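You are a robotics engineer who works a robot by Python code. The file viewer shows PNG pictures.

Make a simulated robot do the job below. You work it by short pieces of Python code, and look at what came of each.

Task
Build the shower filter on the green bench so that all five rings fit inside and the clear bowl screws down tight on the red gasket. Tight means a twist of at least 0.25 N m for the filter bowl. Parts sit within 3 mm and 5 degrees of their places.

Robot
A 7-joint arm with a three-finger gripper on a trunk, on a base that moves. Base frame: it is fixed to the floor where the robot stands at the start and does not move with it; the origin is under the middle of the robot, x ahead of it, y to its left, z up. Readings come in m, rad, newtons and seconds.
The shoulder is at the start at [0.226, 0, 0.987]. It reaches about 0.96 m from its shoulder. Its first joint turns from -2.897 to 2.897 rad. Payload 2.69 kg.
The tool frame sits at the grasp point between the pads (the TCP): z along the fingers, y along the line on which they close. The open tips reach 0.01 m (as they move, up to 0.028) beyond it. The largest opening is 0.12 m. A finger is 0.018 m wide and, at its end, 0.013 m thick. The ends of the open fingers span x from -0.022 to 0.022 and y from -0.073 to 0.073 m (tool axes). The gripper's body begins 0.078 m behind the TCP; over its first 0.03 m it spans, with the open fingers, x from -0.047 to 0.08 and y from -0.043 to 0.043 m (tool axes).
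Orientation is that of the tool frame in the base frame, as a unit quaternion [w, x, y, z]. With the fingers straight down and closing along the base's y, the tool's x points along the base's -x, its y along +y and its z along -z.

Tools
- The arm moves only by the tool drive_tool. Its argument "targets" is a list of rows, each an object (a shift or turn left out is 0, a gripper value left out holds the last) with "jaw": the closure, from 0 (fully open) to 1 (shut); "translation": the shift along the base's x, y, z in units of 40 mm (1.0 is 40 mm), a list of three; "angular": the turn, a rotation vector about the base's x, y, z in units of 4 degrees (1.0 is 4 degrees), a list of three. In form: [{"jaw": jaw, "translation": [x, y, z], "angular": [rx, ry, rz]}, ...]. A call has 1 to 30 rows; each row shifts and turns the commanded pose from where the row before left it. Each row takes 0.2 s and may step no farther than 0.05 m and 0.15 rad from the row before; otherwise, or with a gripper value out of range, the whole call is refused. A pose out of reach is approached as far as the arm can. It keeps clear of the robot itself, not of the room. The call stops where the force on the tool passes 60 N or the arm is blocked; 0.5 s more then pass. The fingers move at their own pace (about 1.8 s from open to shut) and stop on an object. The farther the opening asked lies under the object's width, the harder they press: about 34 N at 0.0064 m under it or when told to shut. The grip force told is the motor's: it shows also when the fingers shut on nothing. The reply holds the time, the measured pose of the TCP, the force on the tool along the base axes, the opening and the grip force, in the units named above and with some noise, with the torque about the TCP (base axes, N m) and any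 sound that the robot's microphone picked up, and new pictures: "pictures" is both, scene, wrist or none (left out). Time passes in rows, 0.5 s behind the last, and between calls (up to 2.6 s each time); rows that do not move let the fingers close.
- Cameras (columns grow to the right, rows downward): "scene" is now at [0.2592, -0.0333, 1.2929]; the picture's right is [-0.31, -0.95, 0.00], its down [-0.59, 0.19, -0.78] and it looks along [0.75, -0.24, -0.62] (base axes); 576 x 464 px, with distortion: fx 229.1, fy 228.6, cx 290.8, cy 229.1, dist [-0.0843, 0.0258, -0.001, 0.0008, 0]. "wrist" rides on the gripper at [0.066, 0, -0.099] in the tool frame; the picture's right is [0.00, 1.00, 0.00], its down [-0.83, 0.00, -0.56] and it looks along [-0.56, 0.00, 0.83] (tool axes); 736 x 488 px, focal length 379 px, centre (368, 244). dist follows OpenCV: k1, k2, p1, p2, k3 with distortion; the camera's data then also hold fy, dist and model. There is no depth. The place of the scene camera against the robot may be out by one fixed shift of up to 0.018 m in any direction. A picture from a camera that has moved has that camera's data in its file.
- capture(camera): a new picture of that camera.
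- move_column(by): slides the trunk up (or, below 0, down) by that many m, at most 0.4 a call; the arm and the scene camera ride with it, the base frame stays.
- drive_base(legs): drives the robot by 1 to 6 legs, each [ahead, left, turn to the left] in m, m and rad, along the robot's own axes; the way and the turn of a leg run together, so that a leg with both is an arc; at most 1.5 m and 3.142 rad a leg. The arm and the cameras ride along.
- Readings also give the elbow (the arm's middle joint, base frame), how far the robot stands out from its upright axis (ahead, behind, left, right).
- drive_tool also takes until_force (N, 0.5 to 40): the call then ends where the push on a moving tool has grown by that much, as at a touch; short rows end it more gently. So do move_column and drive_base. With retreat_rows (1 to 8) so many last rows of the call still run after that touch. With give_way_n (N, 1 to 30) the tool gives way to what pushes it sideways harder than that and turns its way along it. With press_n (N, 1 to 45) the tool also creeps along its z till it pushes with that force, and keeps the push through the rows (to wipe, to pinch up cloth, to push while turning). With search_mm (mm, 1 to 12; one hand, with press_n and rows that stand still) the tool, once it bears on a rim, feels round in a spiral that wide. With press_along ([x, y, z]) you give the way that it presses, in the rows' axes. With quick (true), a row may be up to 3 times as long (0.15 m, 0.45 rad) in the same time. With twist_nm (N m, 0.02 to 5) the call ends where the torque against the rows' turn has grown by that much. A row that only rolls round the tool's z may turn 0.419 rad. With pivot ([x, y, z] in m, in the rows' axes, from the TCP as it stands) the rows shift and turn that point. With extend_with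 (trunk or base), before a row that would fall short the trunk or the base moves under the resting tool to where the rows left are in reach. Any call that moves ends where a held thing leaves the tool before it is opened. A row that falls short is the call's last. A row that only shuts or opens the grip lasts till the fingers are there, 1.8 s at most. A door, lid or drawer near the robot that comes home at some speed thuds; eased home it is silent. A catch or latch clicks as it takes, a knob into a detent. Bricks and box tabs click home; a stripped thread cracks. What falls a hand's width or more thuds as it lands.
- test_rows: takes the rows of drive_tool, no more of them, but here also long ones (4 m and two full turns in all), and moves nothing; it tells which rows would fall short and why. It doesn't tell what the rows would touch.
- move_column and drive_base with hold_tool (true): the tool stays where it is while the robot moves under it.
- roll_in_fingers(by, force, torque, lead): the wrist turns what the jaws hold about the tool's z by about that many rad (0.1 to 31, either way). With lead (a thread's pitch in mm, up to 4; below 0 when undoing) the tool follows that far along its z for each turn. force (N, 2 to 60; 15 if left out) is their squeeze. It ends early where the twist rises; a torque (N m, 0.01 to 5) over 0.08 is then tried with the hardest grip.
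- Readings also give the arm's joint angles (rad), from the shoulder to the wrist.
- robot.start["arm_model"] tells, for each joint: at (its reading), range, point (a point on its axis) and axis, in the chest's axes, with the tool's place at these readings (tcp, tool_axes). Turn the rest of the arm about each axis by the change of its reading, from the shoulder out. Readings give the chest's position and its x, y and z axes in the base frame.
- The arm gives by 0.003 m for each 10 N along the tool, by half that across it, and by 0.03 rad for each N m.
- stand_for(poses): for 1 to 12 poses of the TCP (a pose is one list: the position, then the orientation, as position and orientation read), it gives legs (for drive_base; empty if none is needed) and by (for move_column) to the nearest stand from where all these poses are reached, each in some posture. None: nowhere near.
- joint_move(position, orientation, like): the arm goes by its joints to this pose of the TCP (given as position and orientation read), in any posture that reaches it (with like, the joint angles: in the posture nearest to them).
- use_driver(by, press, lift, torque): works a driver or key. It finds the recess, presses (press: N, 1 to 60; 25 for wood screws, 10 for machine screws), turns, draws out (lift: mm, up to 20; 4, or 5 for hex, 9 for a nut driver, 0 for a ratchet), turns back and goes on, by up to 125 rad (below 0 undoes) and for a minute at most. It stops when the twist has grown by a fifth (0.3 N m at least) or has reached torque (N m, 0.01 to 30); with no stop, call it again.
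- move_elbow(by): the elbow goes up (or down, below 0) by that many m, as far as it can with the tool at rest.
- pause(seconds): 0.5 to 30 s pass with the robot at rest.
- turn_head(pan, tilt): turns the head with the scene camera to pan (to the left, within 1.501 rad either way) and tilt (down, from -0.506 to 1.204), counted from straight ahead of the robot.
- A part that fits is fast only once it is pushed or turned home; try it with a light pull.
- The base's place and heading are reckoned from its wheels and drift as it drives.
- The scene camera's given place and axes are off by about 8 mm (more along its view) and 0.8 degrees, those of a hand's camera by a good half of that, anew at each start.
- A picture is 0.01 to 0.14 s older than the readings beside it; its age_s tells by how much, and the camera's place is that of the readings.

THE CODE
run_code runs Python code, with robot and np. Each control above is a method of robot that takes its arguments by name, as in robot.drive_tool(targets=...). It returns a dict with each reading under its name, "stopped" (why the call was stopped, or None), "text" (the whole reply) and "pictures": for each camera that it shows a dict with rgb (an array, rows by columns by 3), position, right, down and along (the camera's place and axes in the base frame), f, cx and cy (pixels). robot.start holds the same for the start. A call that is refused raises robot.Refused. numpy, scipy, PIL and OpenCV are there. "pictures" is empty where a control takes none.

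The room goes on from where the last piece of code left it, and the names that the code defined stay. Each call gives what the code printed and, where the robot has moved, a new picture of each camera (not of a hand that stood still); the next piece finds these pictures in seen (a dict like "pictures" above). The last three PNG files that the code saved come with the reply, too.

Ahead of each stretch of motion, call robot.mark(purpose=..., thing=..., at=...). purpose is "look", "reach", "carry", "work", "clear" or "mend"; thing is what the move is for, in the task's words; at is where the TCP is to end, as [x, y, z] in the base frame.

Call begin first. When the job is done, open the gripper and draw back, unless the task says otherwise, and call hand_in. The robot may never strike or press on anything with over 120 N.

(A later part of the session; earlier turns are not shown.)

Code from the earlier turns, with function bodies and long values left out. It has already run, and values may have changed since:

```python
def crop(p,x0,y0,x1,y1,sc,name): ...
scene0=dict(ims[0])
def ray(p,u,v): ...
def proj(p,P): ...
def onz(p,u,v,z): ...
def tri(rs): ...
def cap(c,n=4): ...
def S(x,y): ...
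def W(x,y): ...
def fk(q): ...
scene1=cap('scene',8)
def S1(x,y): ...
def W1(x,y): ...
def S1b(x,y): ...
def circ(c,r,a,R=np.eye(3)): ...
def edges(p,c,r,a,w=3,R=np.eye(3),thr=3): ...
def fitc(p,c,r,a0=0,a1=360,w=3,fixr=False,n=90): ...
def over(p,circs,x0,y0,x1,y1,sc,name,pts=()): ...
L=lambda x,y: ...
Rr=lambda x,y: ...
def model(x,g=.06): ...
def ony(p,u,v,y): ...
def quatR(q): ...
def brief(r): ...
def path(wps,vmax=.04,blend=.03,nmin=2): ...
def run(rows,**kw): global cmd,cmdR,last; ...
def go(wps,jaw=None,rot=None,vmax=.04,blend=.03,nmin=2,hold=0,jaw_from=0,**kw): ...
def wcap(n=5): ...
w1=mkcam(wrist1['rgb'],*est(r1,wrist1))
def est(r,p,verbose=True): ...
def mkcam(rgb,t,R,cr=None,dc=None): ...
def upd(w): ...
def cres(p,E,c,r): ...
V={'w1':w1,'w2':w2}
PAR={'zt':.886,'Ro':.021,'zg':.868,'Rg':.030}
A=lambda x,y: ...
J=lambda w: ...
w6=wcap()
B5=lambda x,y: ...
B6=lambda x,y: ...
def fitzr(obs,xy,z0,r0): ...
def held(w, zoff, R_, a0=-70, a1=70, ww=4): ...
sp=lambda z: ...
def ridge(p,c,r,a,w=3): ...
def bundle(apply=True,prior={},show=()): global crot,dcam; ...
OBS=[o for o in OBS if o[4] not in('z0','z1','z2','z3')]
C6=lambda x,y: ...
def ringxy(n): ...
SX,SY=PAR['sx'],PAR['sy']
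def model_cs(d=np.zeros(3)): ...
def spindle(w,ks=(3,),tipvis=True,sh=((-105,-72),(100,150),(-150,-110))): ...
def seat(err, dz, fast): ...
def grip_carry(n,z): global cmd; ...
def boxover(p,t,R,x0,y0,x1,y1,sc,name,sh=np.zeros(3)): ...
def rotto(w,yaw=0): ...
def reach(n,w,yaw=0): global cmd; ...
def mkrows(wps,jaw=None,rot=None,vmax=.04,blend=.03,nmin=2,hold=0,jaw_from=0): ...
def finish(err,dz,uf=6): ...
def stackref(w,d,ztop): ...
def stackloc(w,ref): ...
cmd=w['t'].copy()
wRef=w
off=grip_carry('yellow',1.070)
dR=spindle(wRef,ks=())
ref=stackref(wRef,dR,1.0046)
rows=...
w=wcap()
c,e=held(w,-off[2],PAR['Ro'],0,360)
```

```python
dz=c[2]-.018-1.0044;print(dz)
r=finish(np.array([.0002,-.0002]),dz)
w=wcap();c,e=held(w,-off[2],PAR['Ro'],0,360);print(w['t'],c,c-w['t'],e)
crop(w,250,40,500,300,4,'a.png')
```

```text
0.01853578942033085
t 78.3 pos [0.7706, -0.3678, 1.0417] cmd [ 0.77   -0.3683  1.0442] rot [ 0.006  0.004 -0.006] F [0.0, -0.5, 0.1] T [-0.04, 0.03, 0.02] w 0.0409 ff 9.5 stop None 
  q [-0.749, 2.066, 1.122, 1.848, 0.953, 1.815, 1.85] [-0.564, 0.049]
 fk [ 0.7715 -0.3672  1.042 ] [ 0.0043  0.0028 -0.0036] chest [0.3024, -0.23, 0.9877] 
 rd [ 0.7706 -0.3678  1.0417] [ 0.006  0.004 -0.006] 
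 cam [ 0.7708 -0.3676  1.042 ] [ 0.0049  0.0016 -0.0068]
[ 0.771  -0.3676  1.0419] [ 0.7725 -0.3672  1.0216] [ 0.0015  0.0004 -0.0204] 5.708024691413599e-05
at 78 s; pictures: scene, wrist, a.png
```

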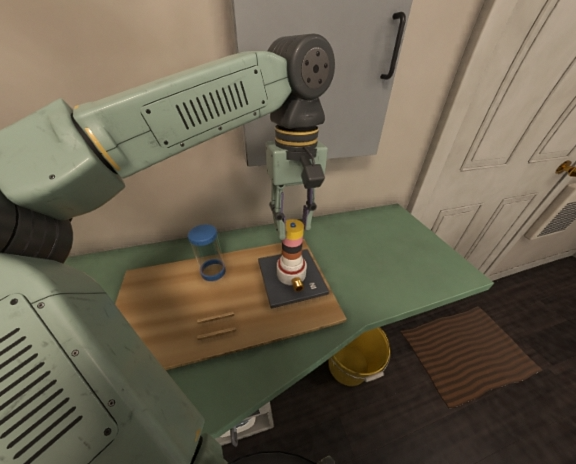

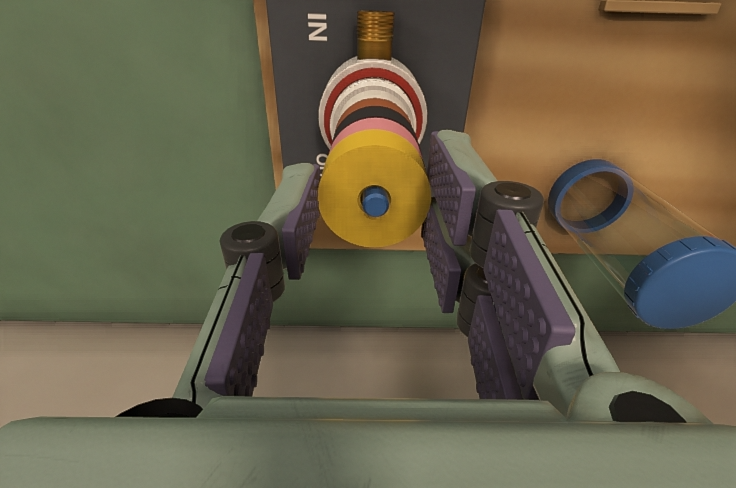

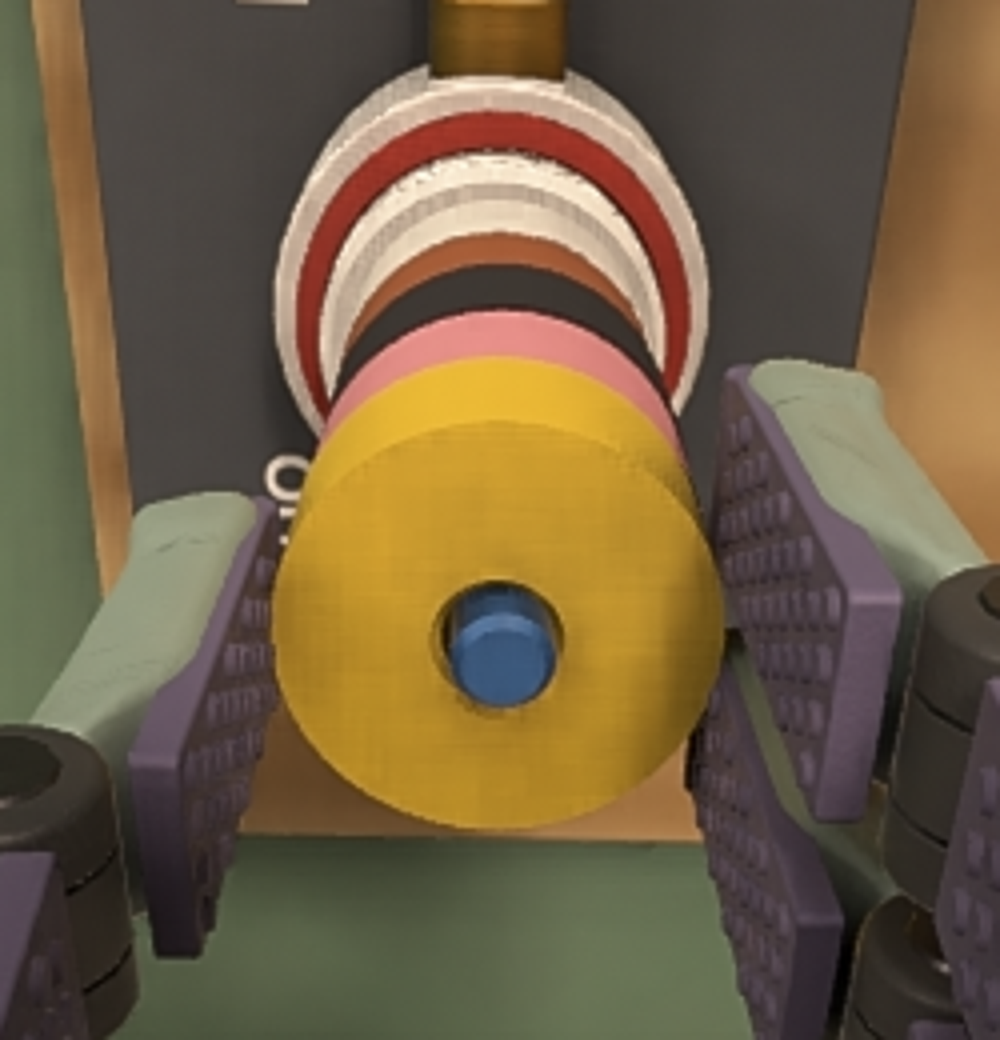

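```python
robot.mark(purpose='clear',thing='yellow ring',at=list(cmd))
r=run([{'jaw':J(.056)}])
w=wcap();c,e=held(w,.0205,PAR['Ro'],0,360);print(w['t'],c,e);cmd=w['t'].copy();wRef=w;scR=cap('scene',8)
print('cabinet',tri([ray(scene0,314,136),ray(scene1,248.5,165)]),tri([ray(scene0,403,131),ray(scene1,377,153.5)]))
BX,BY=.8422,-.1937
rows=mkrows([[cmd[0],cmd[1],1.08],[BX,BY,1.06],[BX,BY,.983]],jaw=J(.078),rot=rotto(w,np.pi/2),blend=.025,vmax=.018)
print(len(rows),max(np.linalg.norm(x['angular']) for x in rows)*np.radians(4),robot.test_rows(targets=rows)['text'])
T=lambda d,a=0:{'translation':list(np.array(d)/.04),'angular':[0,0,np.degrees(a)/4]}
print(robot.test_rows(targets=[T([BX-cmd[0],BY-cmd[1],.02],1.57),T([0,0,-.08]),T([0,0,.12],1.2),T([SX-BX,SY-BY,0],1.8),T([0,0,-.11]),T([0,0,0],-2.8),T([0,0,0],-2.8)])['text'])
crop(scR,260,210,325,300,11,'a.png')
```

```text
t 79.0 pos [0.7706, -0.3678, 1.0417] cmd [ 0.77   -0.3683  1.0442] rot [ 0.006  0.004 -0.006] F [-0.8, -1.0, -0.4] T [0.03, 0.0, 0.01] w 0.0562 ff 0.1 stop None 
  q [-0.749, 2.066, 1.122, 1.848, 0.953, 1.815, 1.85] [-0.564, 0.049]
 fk [ 0.7715 -0.3672  1.042 ] [ 0.0043  0.0028 -0.0036] chest [0.3023, -0.23, 0.9877] 
 rd [ 0.7706 -0.3678  1.0417] [ 0.006  0.004 -0.006] 
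 cam [ 0.7708 -0.3676  1.042 ] [ 0.0047  0.0016 -0.0067]
[ 0.771  -0.3676  1.0419] [ 0.7724 -0.3672  1.0216] 3.702126250956783e-05
cabinet (array([ 0.9388, -0.3278,  1.0836]), [np.float64(0.0015149354922694867), np.float64(0.0015149354922692653)]) (array([ 0.9419, -0.6782,  1.0734]), [np.float64(0.0003497522580052178), np.float64(0.0003497522580054481)])
18 0.15113255685363555 every row is in reach
every row is in reach
at 79 s; pictures: scene, wrist, a.png
```

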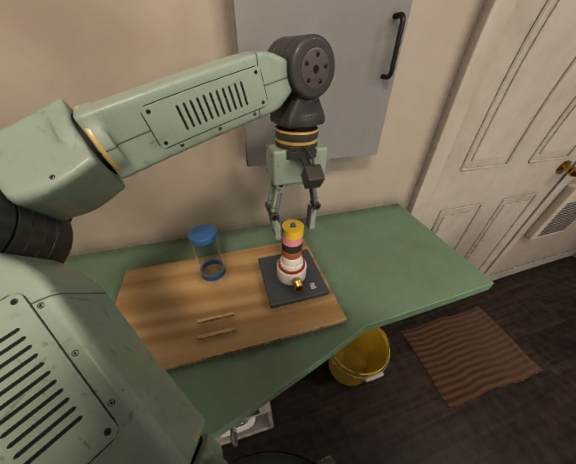

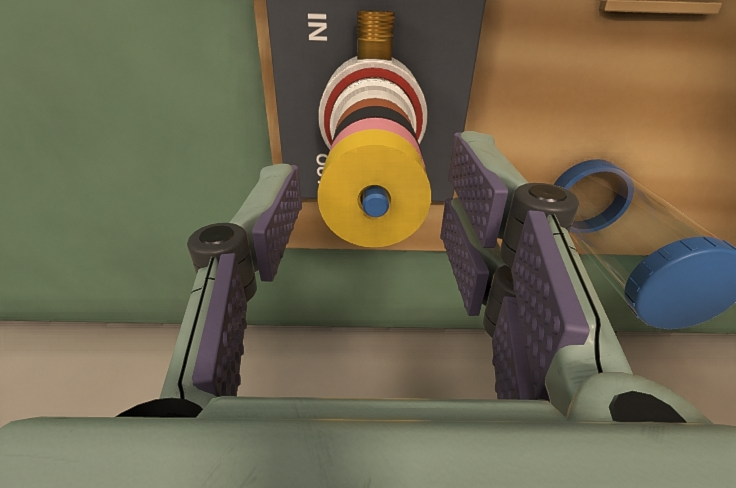

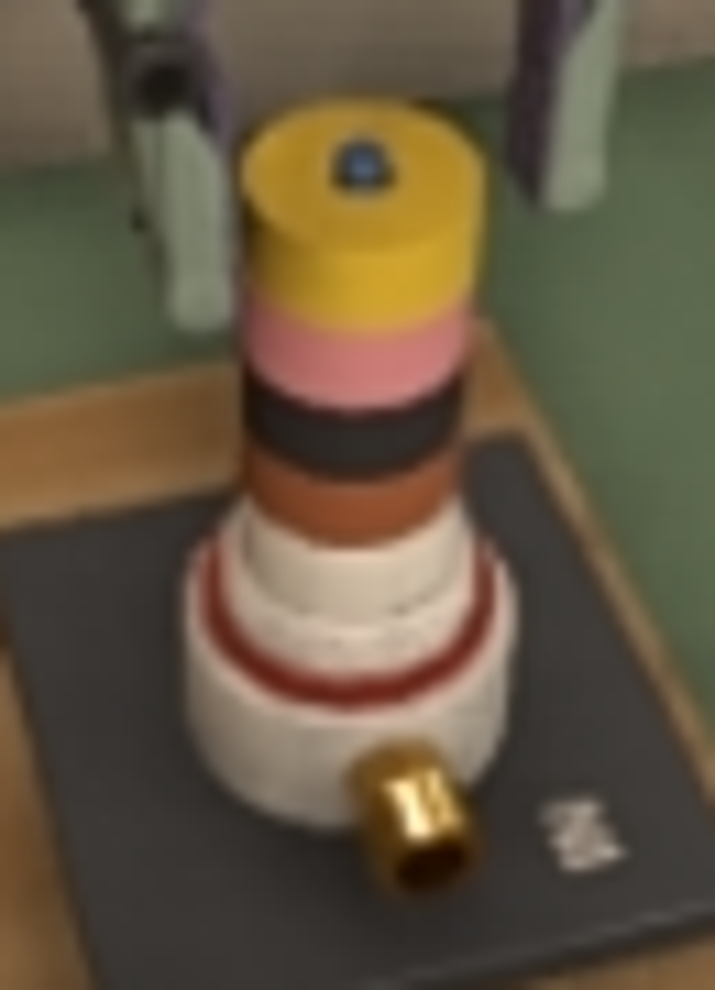

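```python
robot.mark(purpose='reach',thing='clear bowl',at=[BX,BY,.983])
rows=mkrows([[cmd[0],cmd[1],1.08],[BX,BY,1.06],[BX,BY,.983]],jaw=J(.078),rot=rotto(w,1.5),blend=.025,vmax=.018)
r=run(rows)
w=wcap();print(w['t'])
over(w,[([BX,BY,.9914],.0283),([BX,BY,.9813],.0292),([BX,BY,.8702],.029),([BX,BY,.884],.029)],220,30,540,350,3.5,'a.png')
```

```text
t 83.0 pos [0.8409, -0.1944, 0.9833] cmd [ 0.8422 -0.1937  0.983 ] rot [-0.0044  0.      1.4986] F [0.1, 0.8, 0.0] T [-0.02, -0.02, -0.02] w 0.078 ff 0.1 stop None 
  q [-1.1, 1.962, 1.25, 1.819, 1.105, 1.758, 0.812] [-0.564, 0.049]
 fk [ 0.8412 -0.1922  0.9832] [-0.003  -0.0001  1.4972] chest [0.3023, -0.23, 0.9875] 
 rd [ 0.8409 -0.1944  0.9833] [-0.0044  0.      1.4986] 
 cam [ 0.8406 -0.1927  0.9833] [-0.0043  0.001   1.4939]
[ 0.8408 -0.193   0.9833]
at 83 s; pictures: scene, wrist, a.png
```

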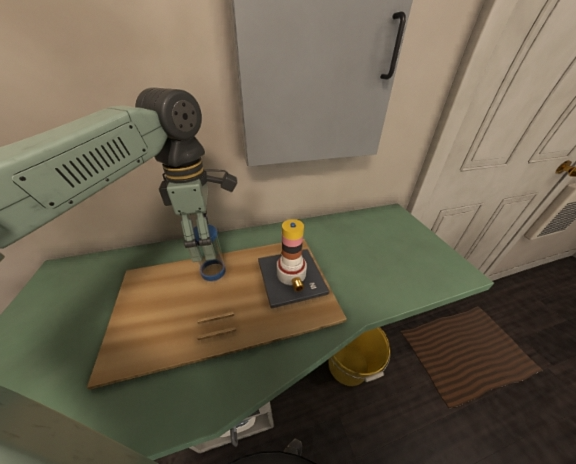

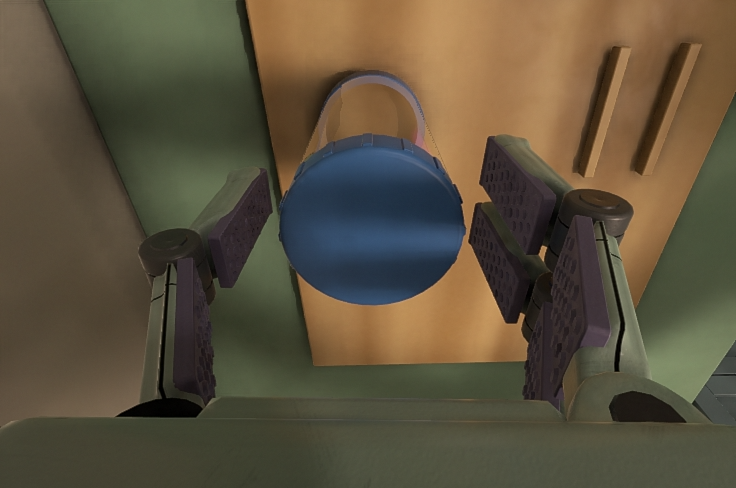

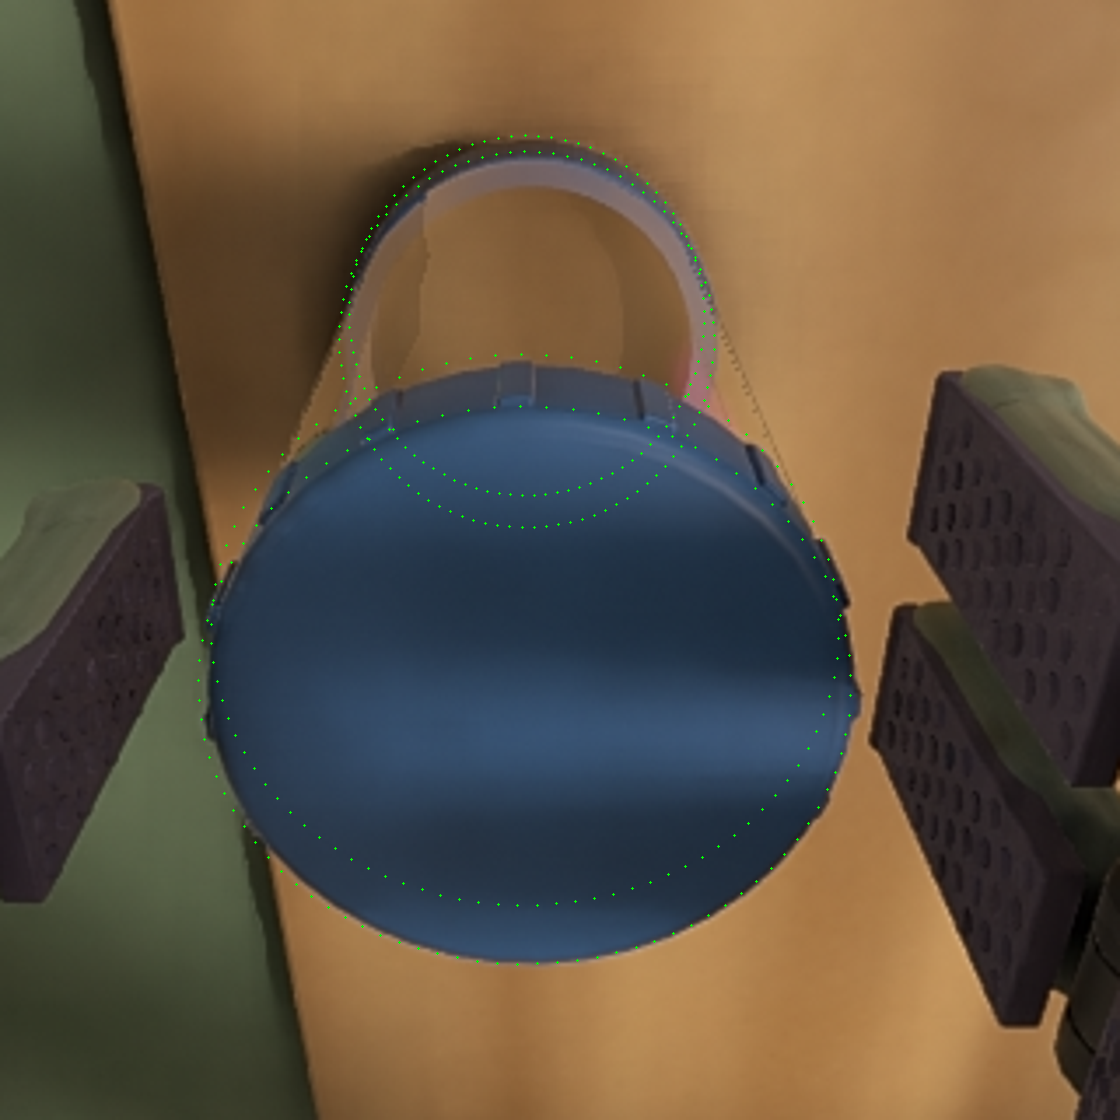

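```python
wB=w;V['wB']=wB
PAR.update(bx=BX,by=BY,zc=.884,Rci=.0248)
for v in('w1','w6','w7'):
    c,r_,e,E=fitc(V[v]['b'],[BX,BY,.884],.0248,w=1.5);OBS.append((v,E,'bx','by','zc','Rci'))
c,r_,e,E=fitc(wB,[BX,BY+.001,.884],.0248,a0=172,a1=365,w=2);print(c,r_,e);OBS.append(('wB',E,'bx','by','zc','Rci'))
bundle()
tilt=lambda R:np.array([R[1,2],-R[0,2]])
print('tilt',tilt(wB['R']),wB['tb'])
cmd=wB['tb'].copy();dd=np.r_[PAR['bx']-cmd[0],PAR['by']-cmd[1],0];print(dd)
r=run([{'jaw':J(.066),'translation':list(dd*.8/.04),'angular':list(np.r_[-np.degrees(tilt(wB['R']))/4,0])},{'jaw':J(.049)}])
w=wcap();print(w['t'],tilt(w['R']))
def bowl(w,h):
    # h: TCP height over the bowl's rim
    yaw=np.degrees(np.arctan2(w['R'][1,0],w['R'][0,0]))
    ct,rt,e1,_=fitc(w,w['t']+[0,0,.1212-h],.0283,a0=yaw+105,a1=yaw+255,w=4,fixr=True)
    cc,rc,e2,_=fitc(w,w['t']+w['R'][:,2]*(h-.0138),PAR['Rci'],a0=yaw-95,a1=yaw+95,w=3,fixr=True)
    print(' top',ct,w['R'].T@(ct-w['t']),round(e1*1e3,2),'\n collar',cc,w['R'].T@(cc-w['t']),round(e2*1e3,2))
    return ct,cc
bowl(wB,wB['t'][2]-.8702)
H=w['t'][2]-.8702;ct,cc=bowl(w,H)
over(w,[(ct,.0283),(cc,PAR['Rci'])],220,30,540,350,3.5,'a.png')
```

```text
[ 0.8415 -0.1932  0.884 ] 0.024807769903627503 4.8317203095914196e-05
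cost 213.5430141024923 crot [ 0.0034  0.0022 -0.0106] [0.0008 0.0007 0.0008] dcam [-0.003  -0.0021 -0.0077] [0.0002 0.0002 0.0004]
{'zt': (0.8886, 0.4), 'Ro': (0.021, 0.0), 'zg': (0.8747, 0.8), 'Rg': (0.0297, 0.2), 'yellowx': (0.686, 0.2), 'yellowy': (-0.1236, 0.2), 'blackx': (0.7668, 0.2), 'blacky': (-0.1391, 0.2), 'brownx': (0.7001, 0.3), 'browny': (-0.0309, 0.3), 'whitex': (0.8484, 0.2), 'whitey': (-0.1139, 0.2), 'gx': (0.8056, 0.4), 'gy': (-0.0307, 0.2), 'pinkx': (0.7665, 0.2), 'pinky': (-0.2208, 0.2), 'sx': (0.7721, 0.3), 'sy': (-0.3666, 0.2), 'ztip': (1.0263, 0.5), 'Rtip': (0.0048, 0.1), 'zsh': (0.9142, 0.6), 'Rsh': (0.0331, 0.1), 'z0': (0.9496, 0.5), 'r0': (0.0124, 0.1), 'z1': (0.9675, 0.5), 'r1': (0.0101, 0.0), 'z2': (0.9854, 0.5), 'r2': (0.0078, 0.0), 'z3': (1.0034, 0.5), 'r3': (0.0055, 0.0), 'bx': (0.8417, 0.2), 'by': (-0.1938, 0.2), 'zc': (0.8845, 0.4), 'Rci': (0.0248, 0.0)}
{'w1': array([-0.3,  0.6, -0.1,  0.4,  0.2,  0.8]), 'w2': array([ 0.1,  0.1,  0. , -0.1, -0. ,  0.2]), 'w3': array([-0. , -0.5, -0. , -0.1,  0.1, -0.1]), 'w5': array([-0.3,  0.1, -0.2,  0.4, -0.3, -1. ]), 'w6': array([ 0.4,  0.4, -0.5, -0.5, -0.3,  0. ]), 'w7': array([ 0. , -0.5,  0.8, -0. ,  0.3,  0.3]), 'wB': array([ 0.2, -0.2, -0. , -0.2, -0.1, -0. ])}
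tilt [-0.0028 -0.0021] [ 0.841  -0.1933  0.9832]
[ 0.0007 -0.0006  0.    ]
t 84.4 pos [0.8429, -0.1946, 0.9837] cmd [ 0.8416 -0.1937  0.9832] rot [0.     0.0022 1.4958] F [1.4, 0.1, 0.3] T [-0.05, -0.11, 0.02] w 0.0565 ff 33.3 stop None 
  q [-1.093, 1.963, 1.253, 1.812, 1.103, 1.761, 0.813] [-0.564, 0.049]
 fk [ 0.8423 -0.1935  0.9834] [0.0001 0.0034 1.4962] chest [0.3024, -0.2301, 0.9875] 
 rd [ 0.8429 -0.1946  0.9837] [0.     0.0022 1.4958] 
 cam [ 0.8415 -0.1928  0.9841] [0.0004 0.0024 1.4946]
[ 0.842  -0.1934  0.9838] [-0.0015  0.002 ]
 top [ 0.8416 -0.1939  0.9914] [ 0.0008 -0.0009 -0.0081] 0.09 
 collar [ 0.8415 -0.1935  0.884 ] [ 0.0001 -0.0005  0.0993] 0.04
 top [ 0.8421 -0.1934  0.9914] [-0.     -0.     -0.0076] 0.05 
 collar [ 0.8414 -0.1935  0.884 ] [-0.0001  0.0004  0.0998] 0.07
at 84 s; pictures: scene, wrist, a.png
```

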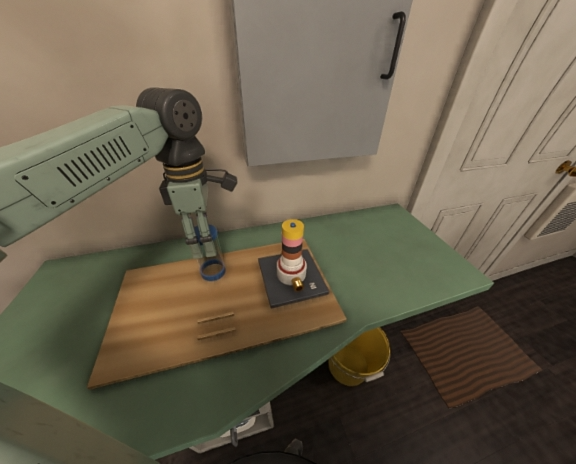

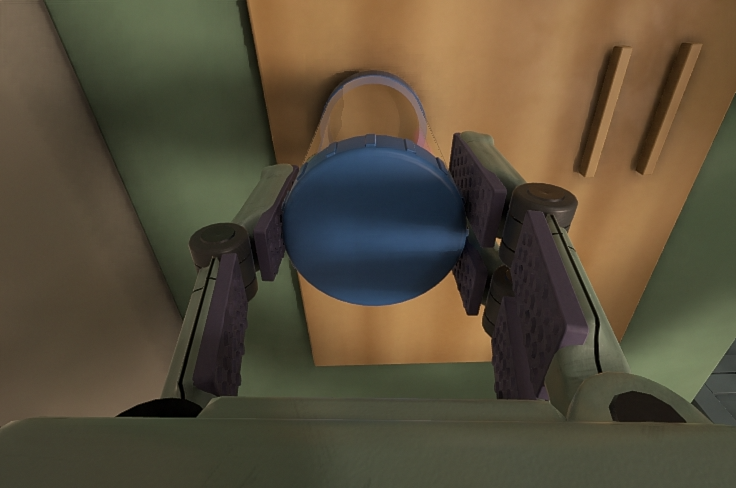

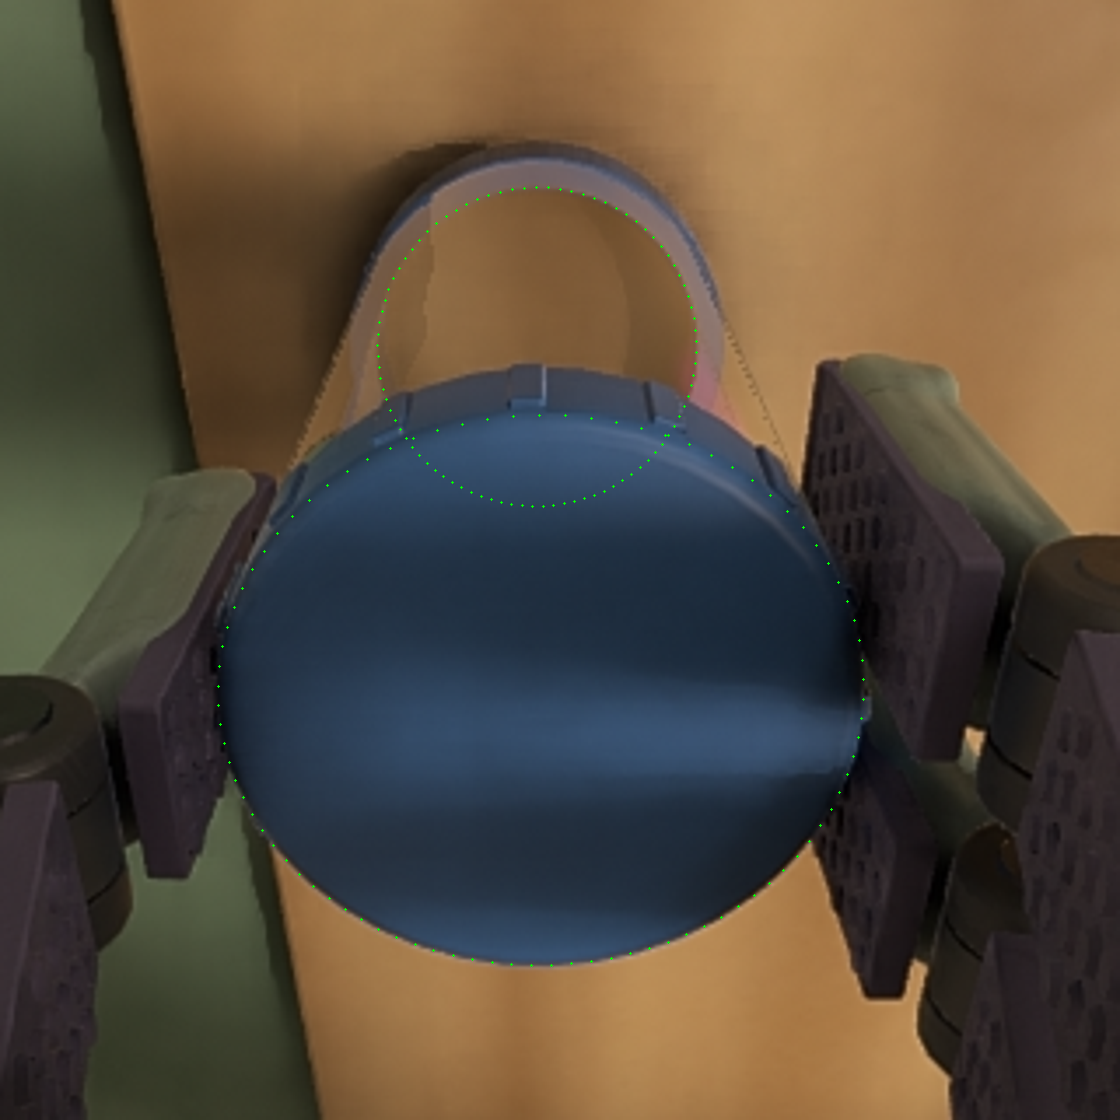

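```python
SX,SY=PAR['sx'],PAR['sy'];H=w['t'][2]-.8705
robot.mark(purpose='carry',thing='clear bowl',at=[float(SX),float(SY),1.151])
last=robot.move_column(by=.045);cmd=cmd+[0,0,.045];brief(last)
w=wcap();print(w['t'],tilt(w['R']));ct,cc=bowl(w,H+.0003);cmd=(cmd+w['t'])/2
def carry_rows(wps,dyaw,vmax,blend):
    P,u=path(wps,vmax,blend);return [T(P[i+1]-P[i],dyaw*(u[i+1]-u[i])) for i in range(len(u)-1)]
rows=carry_rows([[.825,-.235,1.151],[SX,SY,1.151]],2.9,.0138,.04)
print(len(rows),max(np.linalg.norm(x['angular']) for x in rows)*np.radians(4),robot.test_rows(targets=rows)['text'])
```

```text
t 85.5 pos [0.8418, -0.1946, 1.0258] cmd [ 0.8416 -0.1937  1.0282] rot [0.0022 0.0044 1.4958] F [-0.2, 0.1, -1.3] T [-0.01, 0.03, 0.02] w 0.0565 ff 33.0 stop None 
  q [-1.094, 1.963, 1.257, 1.813, 1.101, 1.761, 0.813] [-0.609, 0.004]
 fk [ 0.8416 -0.1928  1.0268] [0.0044 0.0067 1.4974] chest [0.301, -0.2299, 1.0324] 
 rd [ 0.8418 -0.1946  1.0258] [0.0022 0.0044 1.4958] 
 cam [ 0.8415 -0.1932  1.0279] [0.0028 0.0035 1.4943]
[ 0.8416 -0.1935  1.0271] [-0.0008  0.0053]
 top [ 0.8416 -0.1934  1.0346] [-0.      0.     -0.0076] 0.05 
 collar [ 0.8407 -0.1934  0.9272] [-0.0001  0.0004  0.0998] 0.09
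22 0.14500000000000013 every row is in reach
at 86 s; pictures: scene, wrist
```

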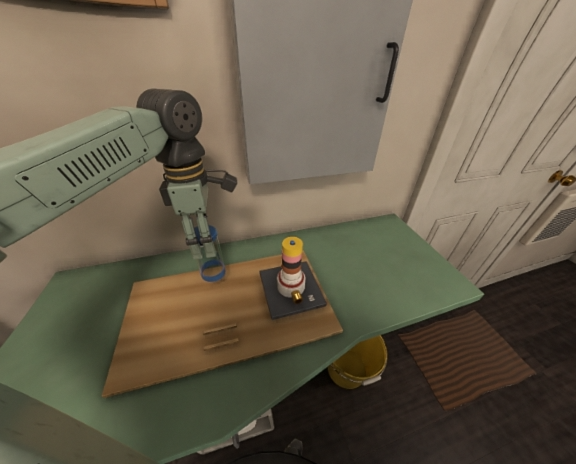

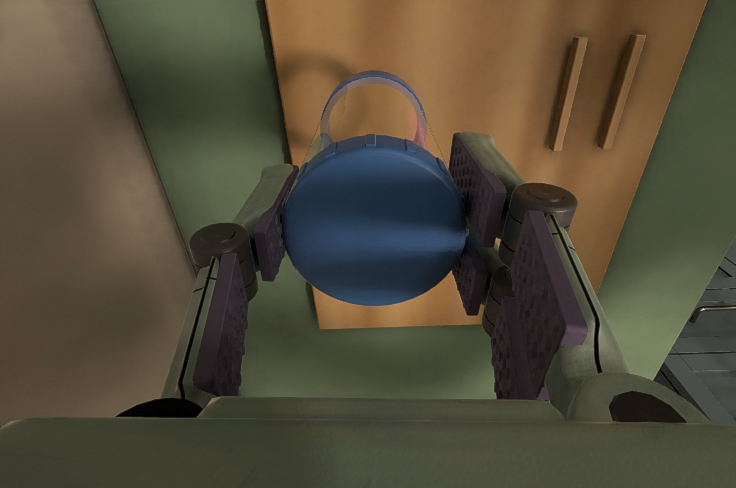

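```python
r=run(rows);print(r['text'][-300:])
w=wcap();print(w['t'],tilt(w['R']))
colT=np.array([-.0001,.0004,H]);rim=w['t']+w['R']@colT;print('rim',rim,rim[:2]-[SX,SY])
sc=cap('scene',6)
over(w,[(rim,.029),(sp(1.022),.021),(sp(.916),.0297)],220,30,540,350,3.5,'a.png')
crop(sc,250,170,335,310,8,'b.png')
```

```text
t 90.4 pos [0.7718, -0.367, 1.1515] cmd [ 0.7721 -0.3666  1.151 ] rot [-0.0023 -0.0023 -1.889 ] F [0.3, 0.6, -0.3] T [0.01, 0.01, -0.02] w 0.0565 ff 32.7 stop None 
  q [-0.731, 2.159, 1.066, 1.688, 0.885, 1.909, -2.492] [-0.609, 0.004]
 [5.585, -0.524]
trunk travel left (down, up): [-0.609, 0.004]
robot x, y, heading: [0.1738, -0.229, -0.005]
stands out: [0.649, 0.306, 0.306, 0.306]
chest position: [0.3008, -0.2299, 1.0321]
chest axes: [[1.0, -0.0049, -0.0001], [0.0049, 1.0, 0.0], [0.0001, 0.0, 1.0]]
head pan, tilt: [-0.311, 0.67]
 fk [ 0.7729 -0.3664  1.1522] [ 0.0009 -0.0039 -1.8892] chest [0.3008, -0.2299, 1.0321] 
 rd [ 0.7718 -0.367   1.1515] [-0.0023 -0.0023 -1.889 ] 
 cam [ 0.771  -0.3672  1.1531] [-0.003  -0.0038 -1.893 ]
[ 0.7717 -0.367   1.1525] [-0.0033 -0.0008]
rim [ 0.7721 -0.3676  1.0391] [ 0.    -0.001]
at 90 s; pictures: scene, wrist, a.png, b.png
```

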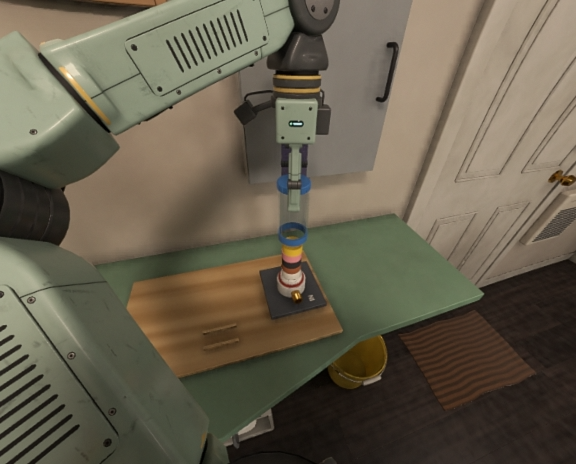

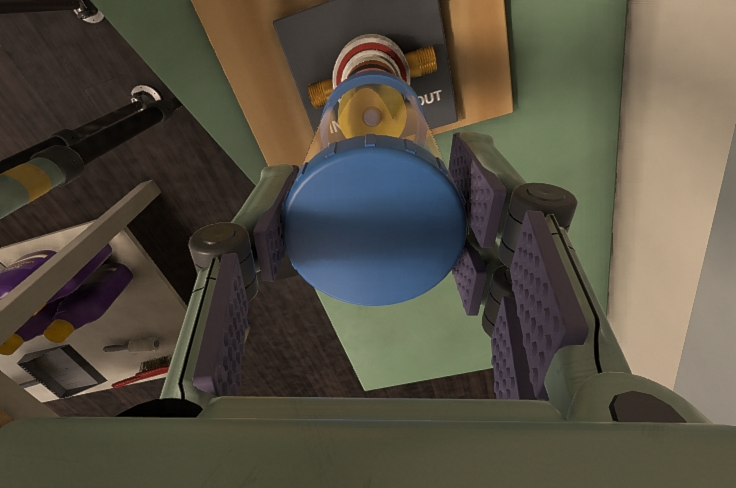

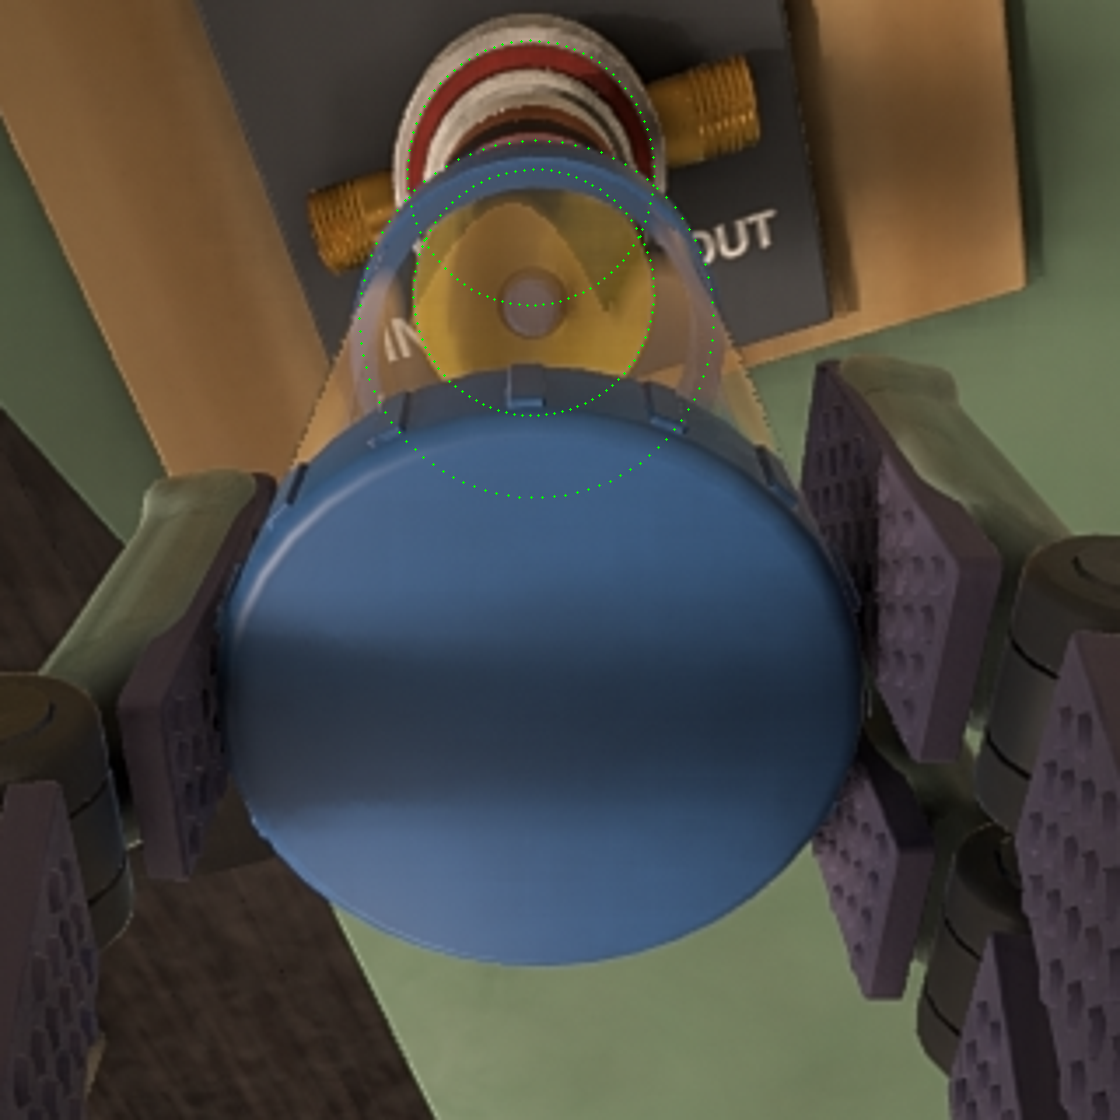

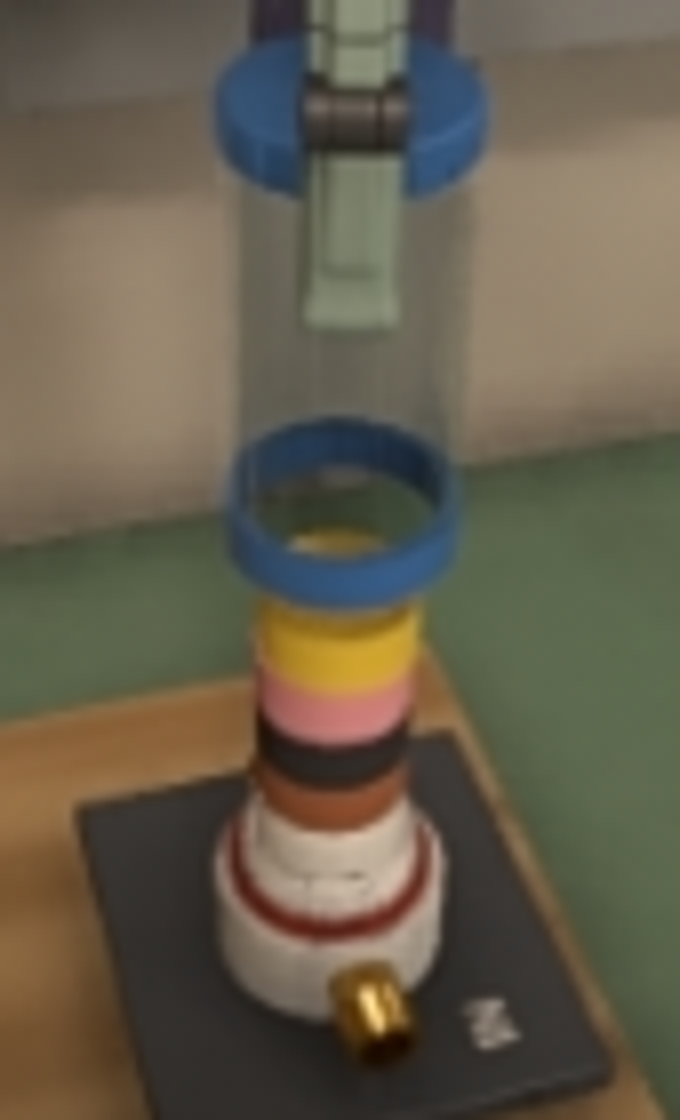

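```python
robot.mark(purpose='carry',thing='clear bowl',at=[float(SX),float(SY),1.045])
e0=np.array([-.0003,.0005]);dz=w['t'][2]-(.9365+H)
r=go([cmd+np.r_[e0,-.015],cmd+np.r_[e0,-dz]],rot=np.r_[-tilt(w['R'])*.7,0],vmax=.012,blend=.005)
w=wcap();print(w['t'],tilt(w['R']))
def headloc(w):
    yaw=np.degrees(np.arctan2(w['R'][1,0],w['R'][0,0]));out=[]
    for z,R_,a0,a1 in[(1.022,.021,-35,35),(.9142,.0331,-75,75)]:
        c,_,e,_=fitc(w,sp(z),R_,a0=yaw+a0,a1=yaw+a1,w=2,fixr=True);print(' ',z,c[:2]-[SX,SY],round(e*1e3,2))
rim=w['t']+w['R']@colT;print('rim',rim,rim[:2]-[SX,SY]);headloc(w)
sc=cap('scene',6)
over(w,[(rim,.029),(sp(.9142),.0331),(sp(.8785),.0331)],300,30,450,160,7,'a.png')
crop(sc,250,210,335,315,9,'b.png')
```

```text
t 93.0 pos [0.7712, -0.3672, 1.0484] cmd [ 0.7718 -0.3661  1.0484] rot [-0.0023 -0.0023 -1.8918] F [-0.9, 0.4, -0.7] T [-0.01, 0.0, 0.01] w 0.0565 ff 32.6 stop None 
  q [-0.775, 2.035, 1.176, 1.932, 0.991, 1.731, -2.555] [-0.609, 0.004]
 fk [ 0.772  -0.3667  1.0486] [-0.0019 -0.0042 -1.8912] chest [0.3007, -0.2299, 1.0328] 
 rd [ 0.7712 -0.3672  1.0484] [-0.0023 -0.0023 -1.8918] 
 cam [ 0.7711 -0.3668  1.0485] [-0.0018 -0.0022 -1.8927]
[ 0.7714 -0.3668  1.0485] [-0.003  -0.0001]
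rim [ 0.7717 -0.3674  0.9351] [-0.0003 -0.0008]
  1.022 [-0.0009  0.0005] 0.16
  0.9142 [-0.0006 -0.0011] 0.15
at 93 s; pictures: scene, wrist, a.png, b.png
```

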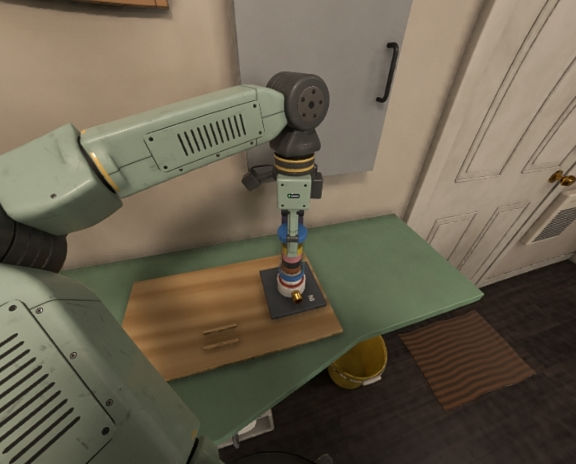

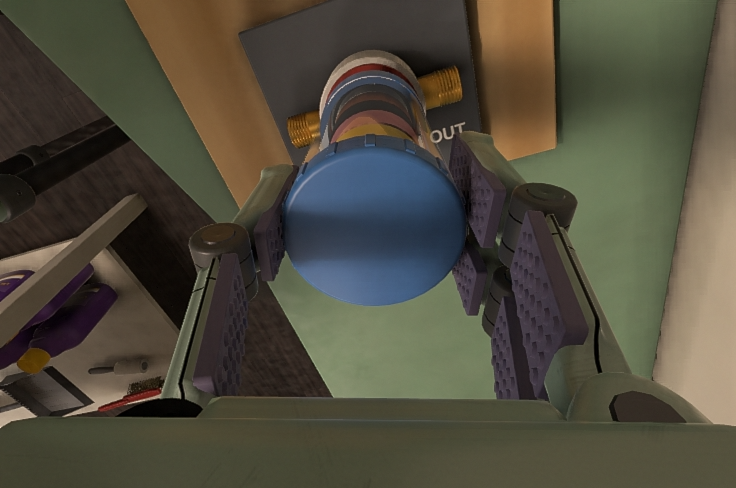

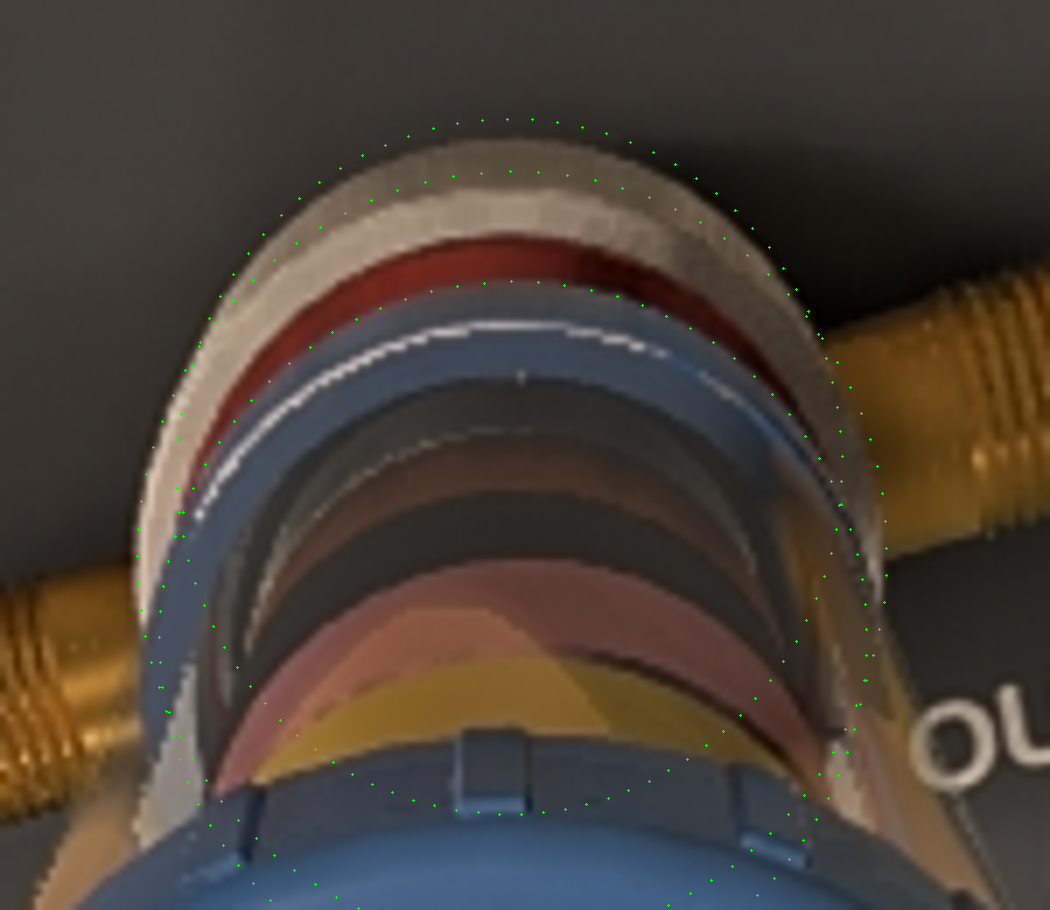

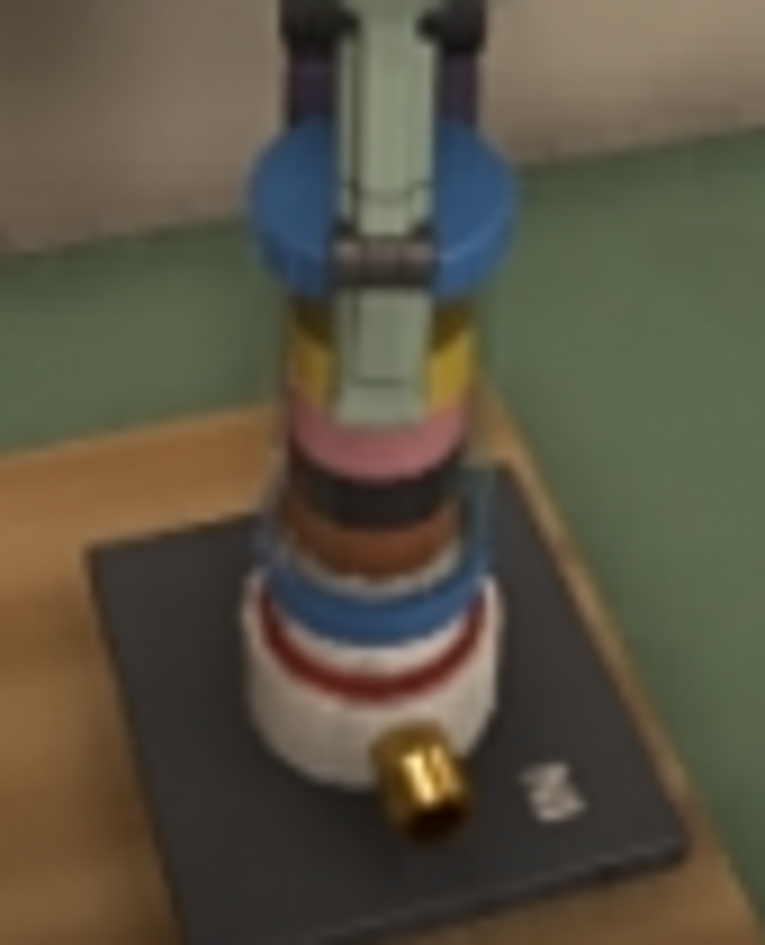

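```python
scP=sc
rows=[{'translation':list(np.array([-.0003,0,-.0015])/.04),'angular':[np.degrees(.0015)/4,0,0]}]+[{'translation':[0,0,-.0013/.04]}]*12
r=run(rows,until_force=4);print(r['text'])
w=wcap();print(w['t'],tilt(w['R']));rim=w['t']+w['R']@colT;print('rim',rim,rim[:2]-[SX,SY]);headloc(w)
sc=cap('scene',6)
over(w,[(rim,.029),(sp(.9142),.0331)],300,30,450,160,7,'a.png')
crop(sc,250,210,335,315,9,'b.png')
```

```text
t 95.1 pos [0.7723, -0.3665, 1.0392] cmd [ 0.7723 -0.3665  1.0392] rot [-0.0023 -0.     -1.8918] F [1.6, 0.1, -0.2] T [0.02, 0.12, 0.0] w 0.0565 ff 33.7 stop stopped in row 8: the force on the tool changed by as much as was asked; the commanded pose now lies on the row's line, as far along as the tool got 
  q [-0.775, 2.026, 1.19, 1.946, 1.002, 1.719, -2.559] [-0.61, 0.003]
time: 95.1
position: [0.7723, -0.3665, 1.0392]
orientation: [0.0, 0.811, 0.585, -0.001]
force: [1.6, 0.1, -0.2]
torque: [0.02, 0.12, 0.0]
gripper_width: 0.0565
finger_force: 33.7
joint angles: [-0.775, 2.026, 1.19, 1.946, 1.002, 1.719, -2.559]
elbow: [0.649, -0.0346, 1.2023]
joints allow a turn about the tool's z of: [5.585, -0.524]
trunk travel left (down, up): [-0.61, 0.003]
robot x, y, heading: [0.1739, -0.229, -0.005]
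stands out: [0.649, 0.306, 0.306, 0.306]
chest position: [0.3009, -0.2299, 1.0328]
chest axes: [[1.0, -0.0048, -0.0002], [0.0048, 1.0, 0.0], [0.0002, 0.0, 1.0]]
head pan, tilt: [-0.311, 0.67]
stopped in row 8: the force on the tool changed by as much as was asked; the commanded pose now lies on the row's line, as far along as the tool got
 fk [ 0.7723 -0.3666  1.04  ] [-0.0024 -0.0013 -1.8909] chest [0.3009, -0.2299, 1.0328] 
 rd [ 0.7723 -0.3665  1.0392] [-0.0023 -0.     -1.8918] 
 cam [ 0.771  -0.3679  1.0393] [-0.0033 -0.0008 -1.8917]
[ 0.7717 -0.3672  1.0394] [-0.002   0.0015]
rim [ 0.7719 -0.3677  0.9261] [-0.0002 -0.001 ]
  1.022 [ 0.0007 -0.001 ] 0.23
  0.9142 [-0.0004 -0.0007] 0.13
at 95 s; pictures: scene, wrist, a.png, b.png
```

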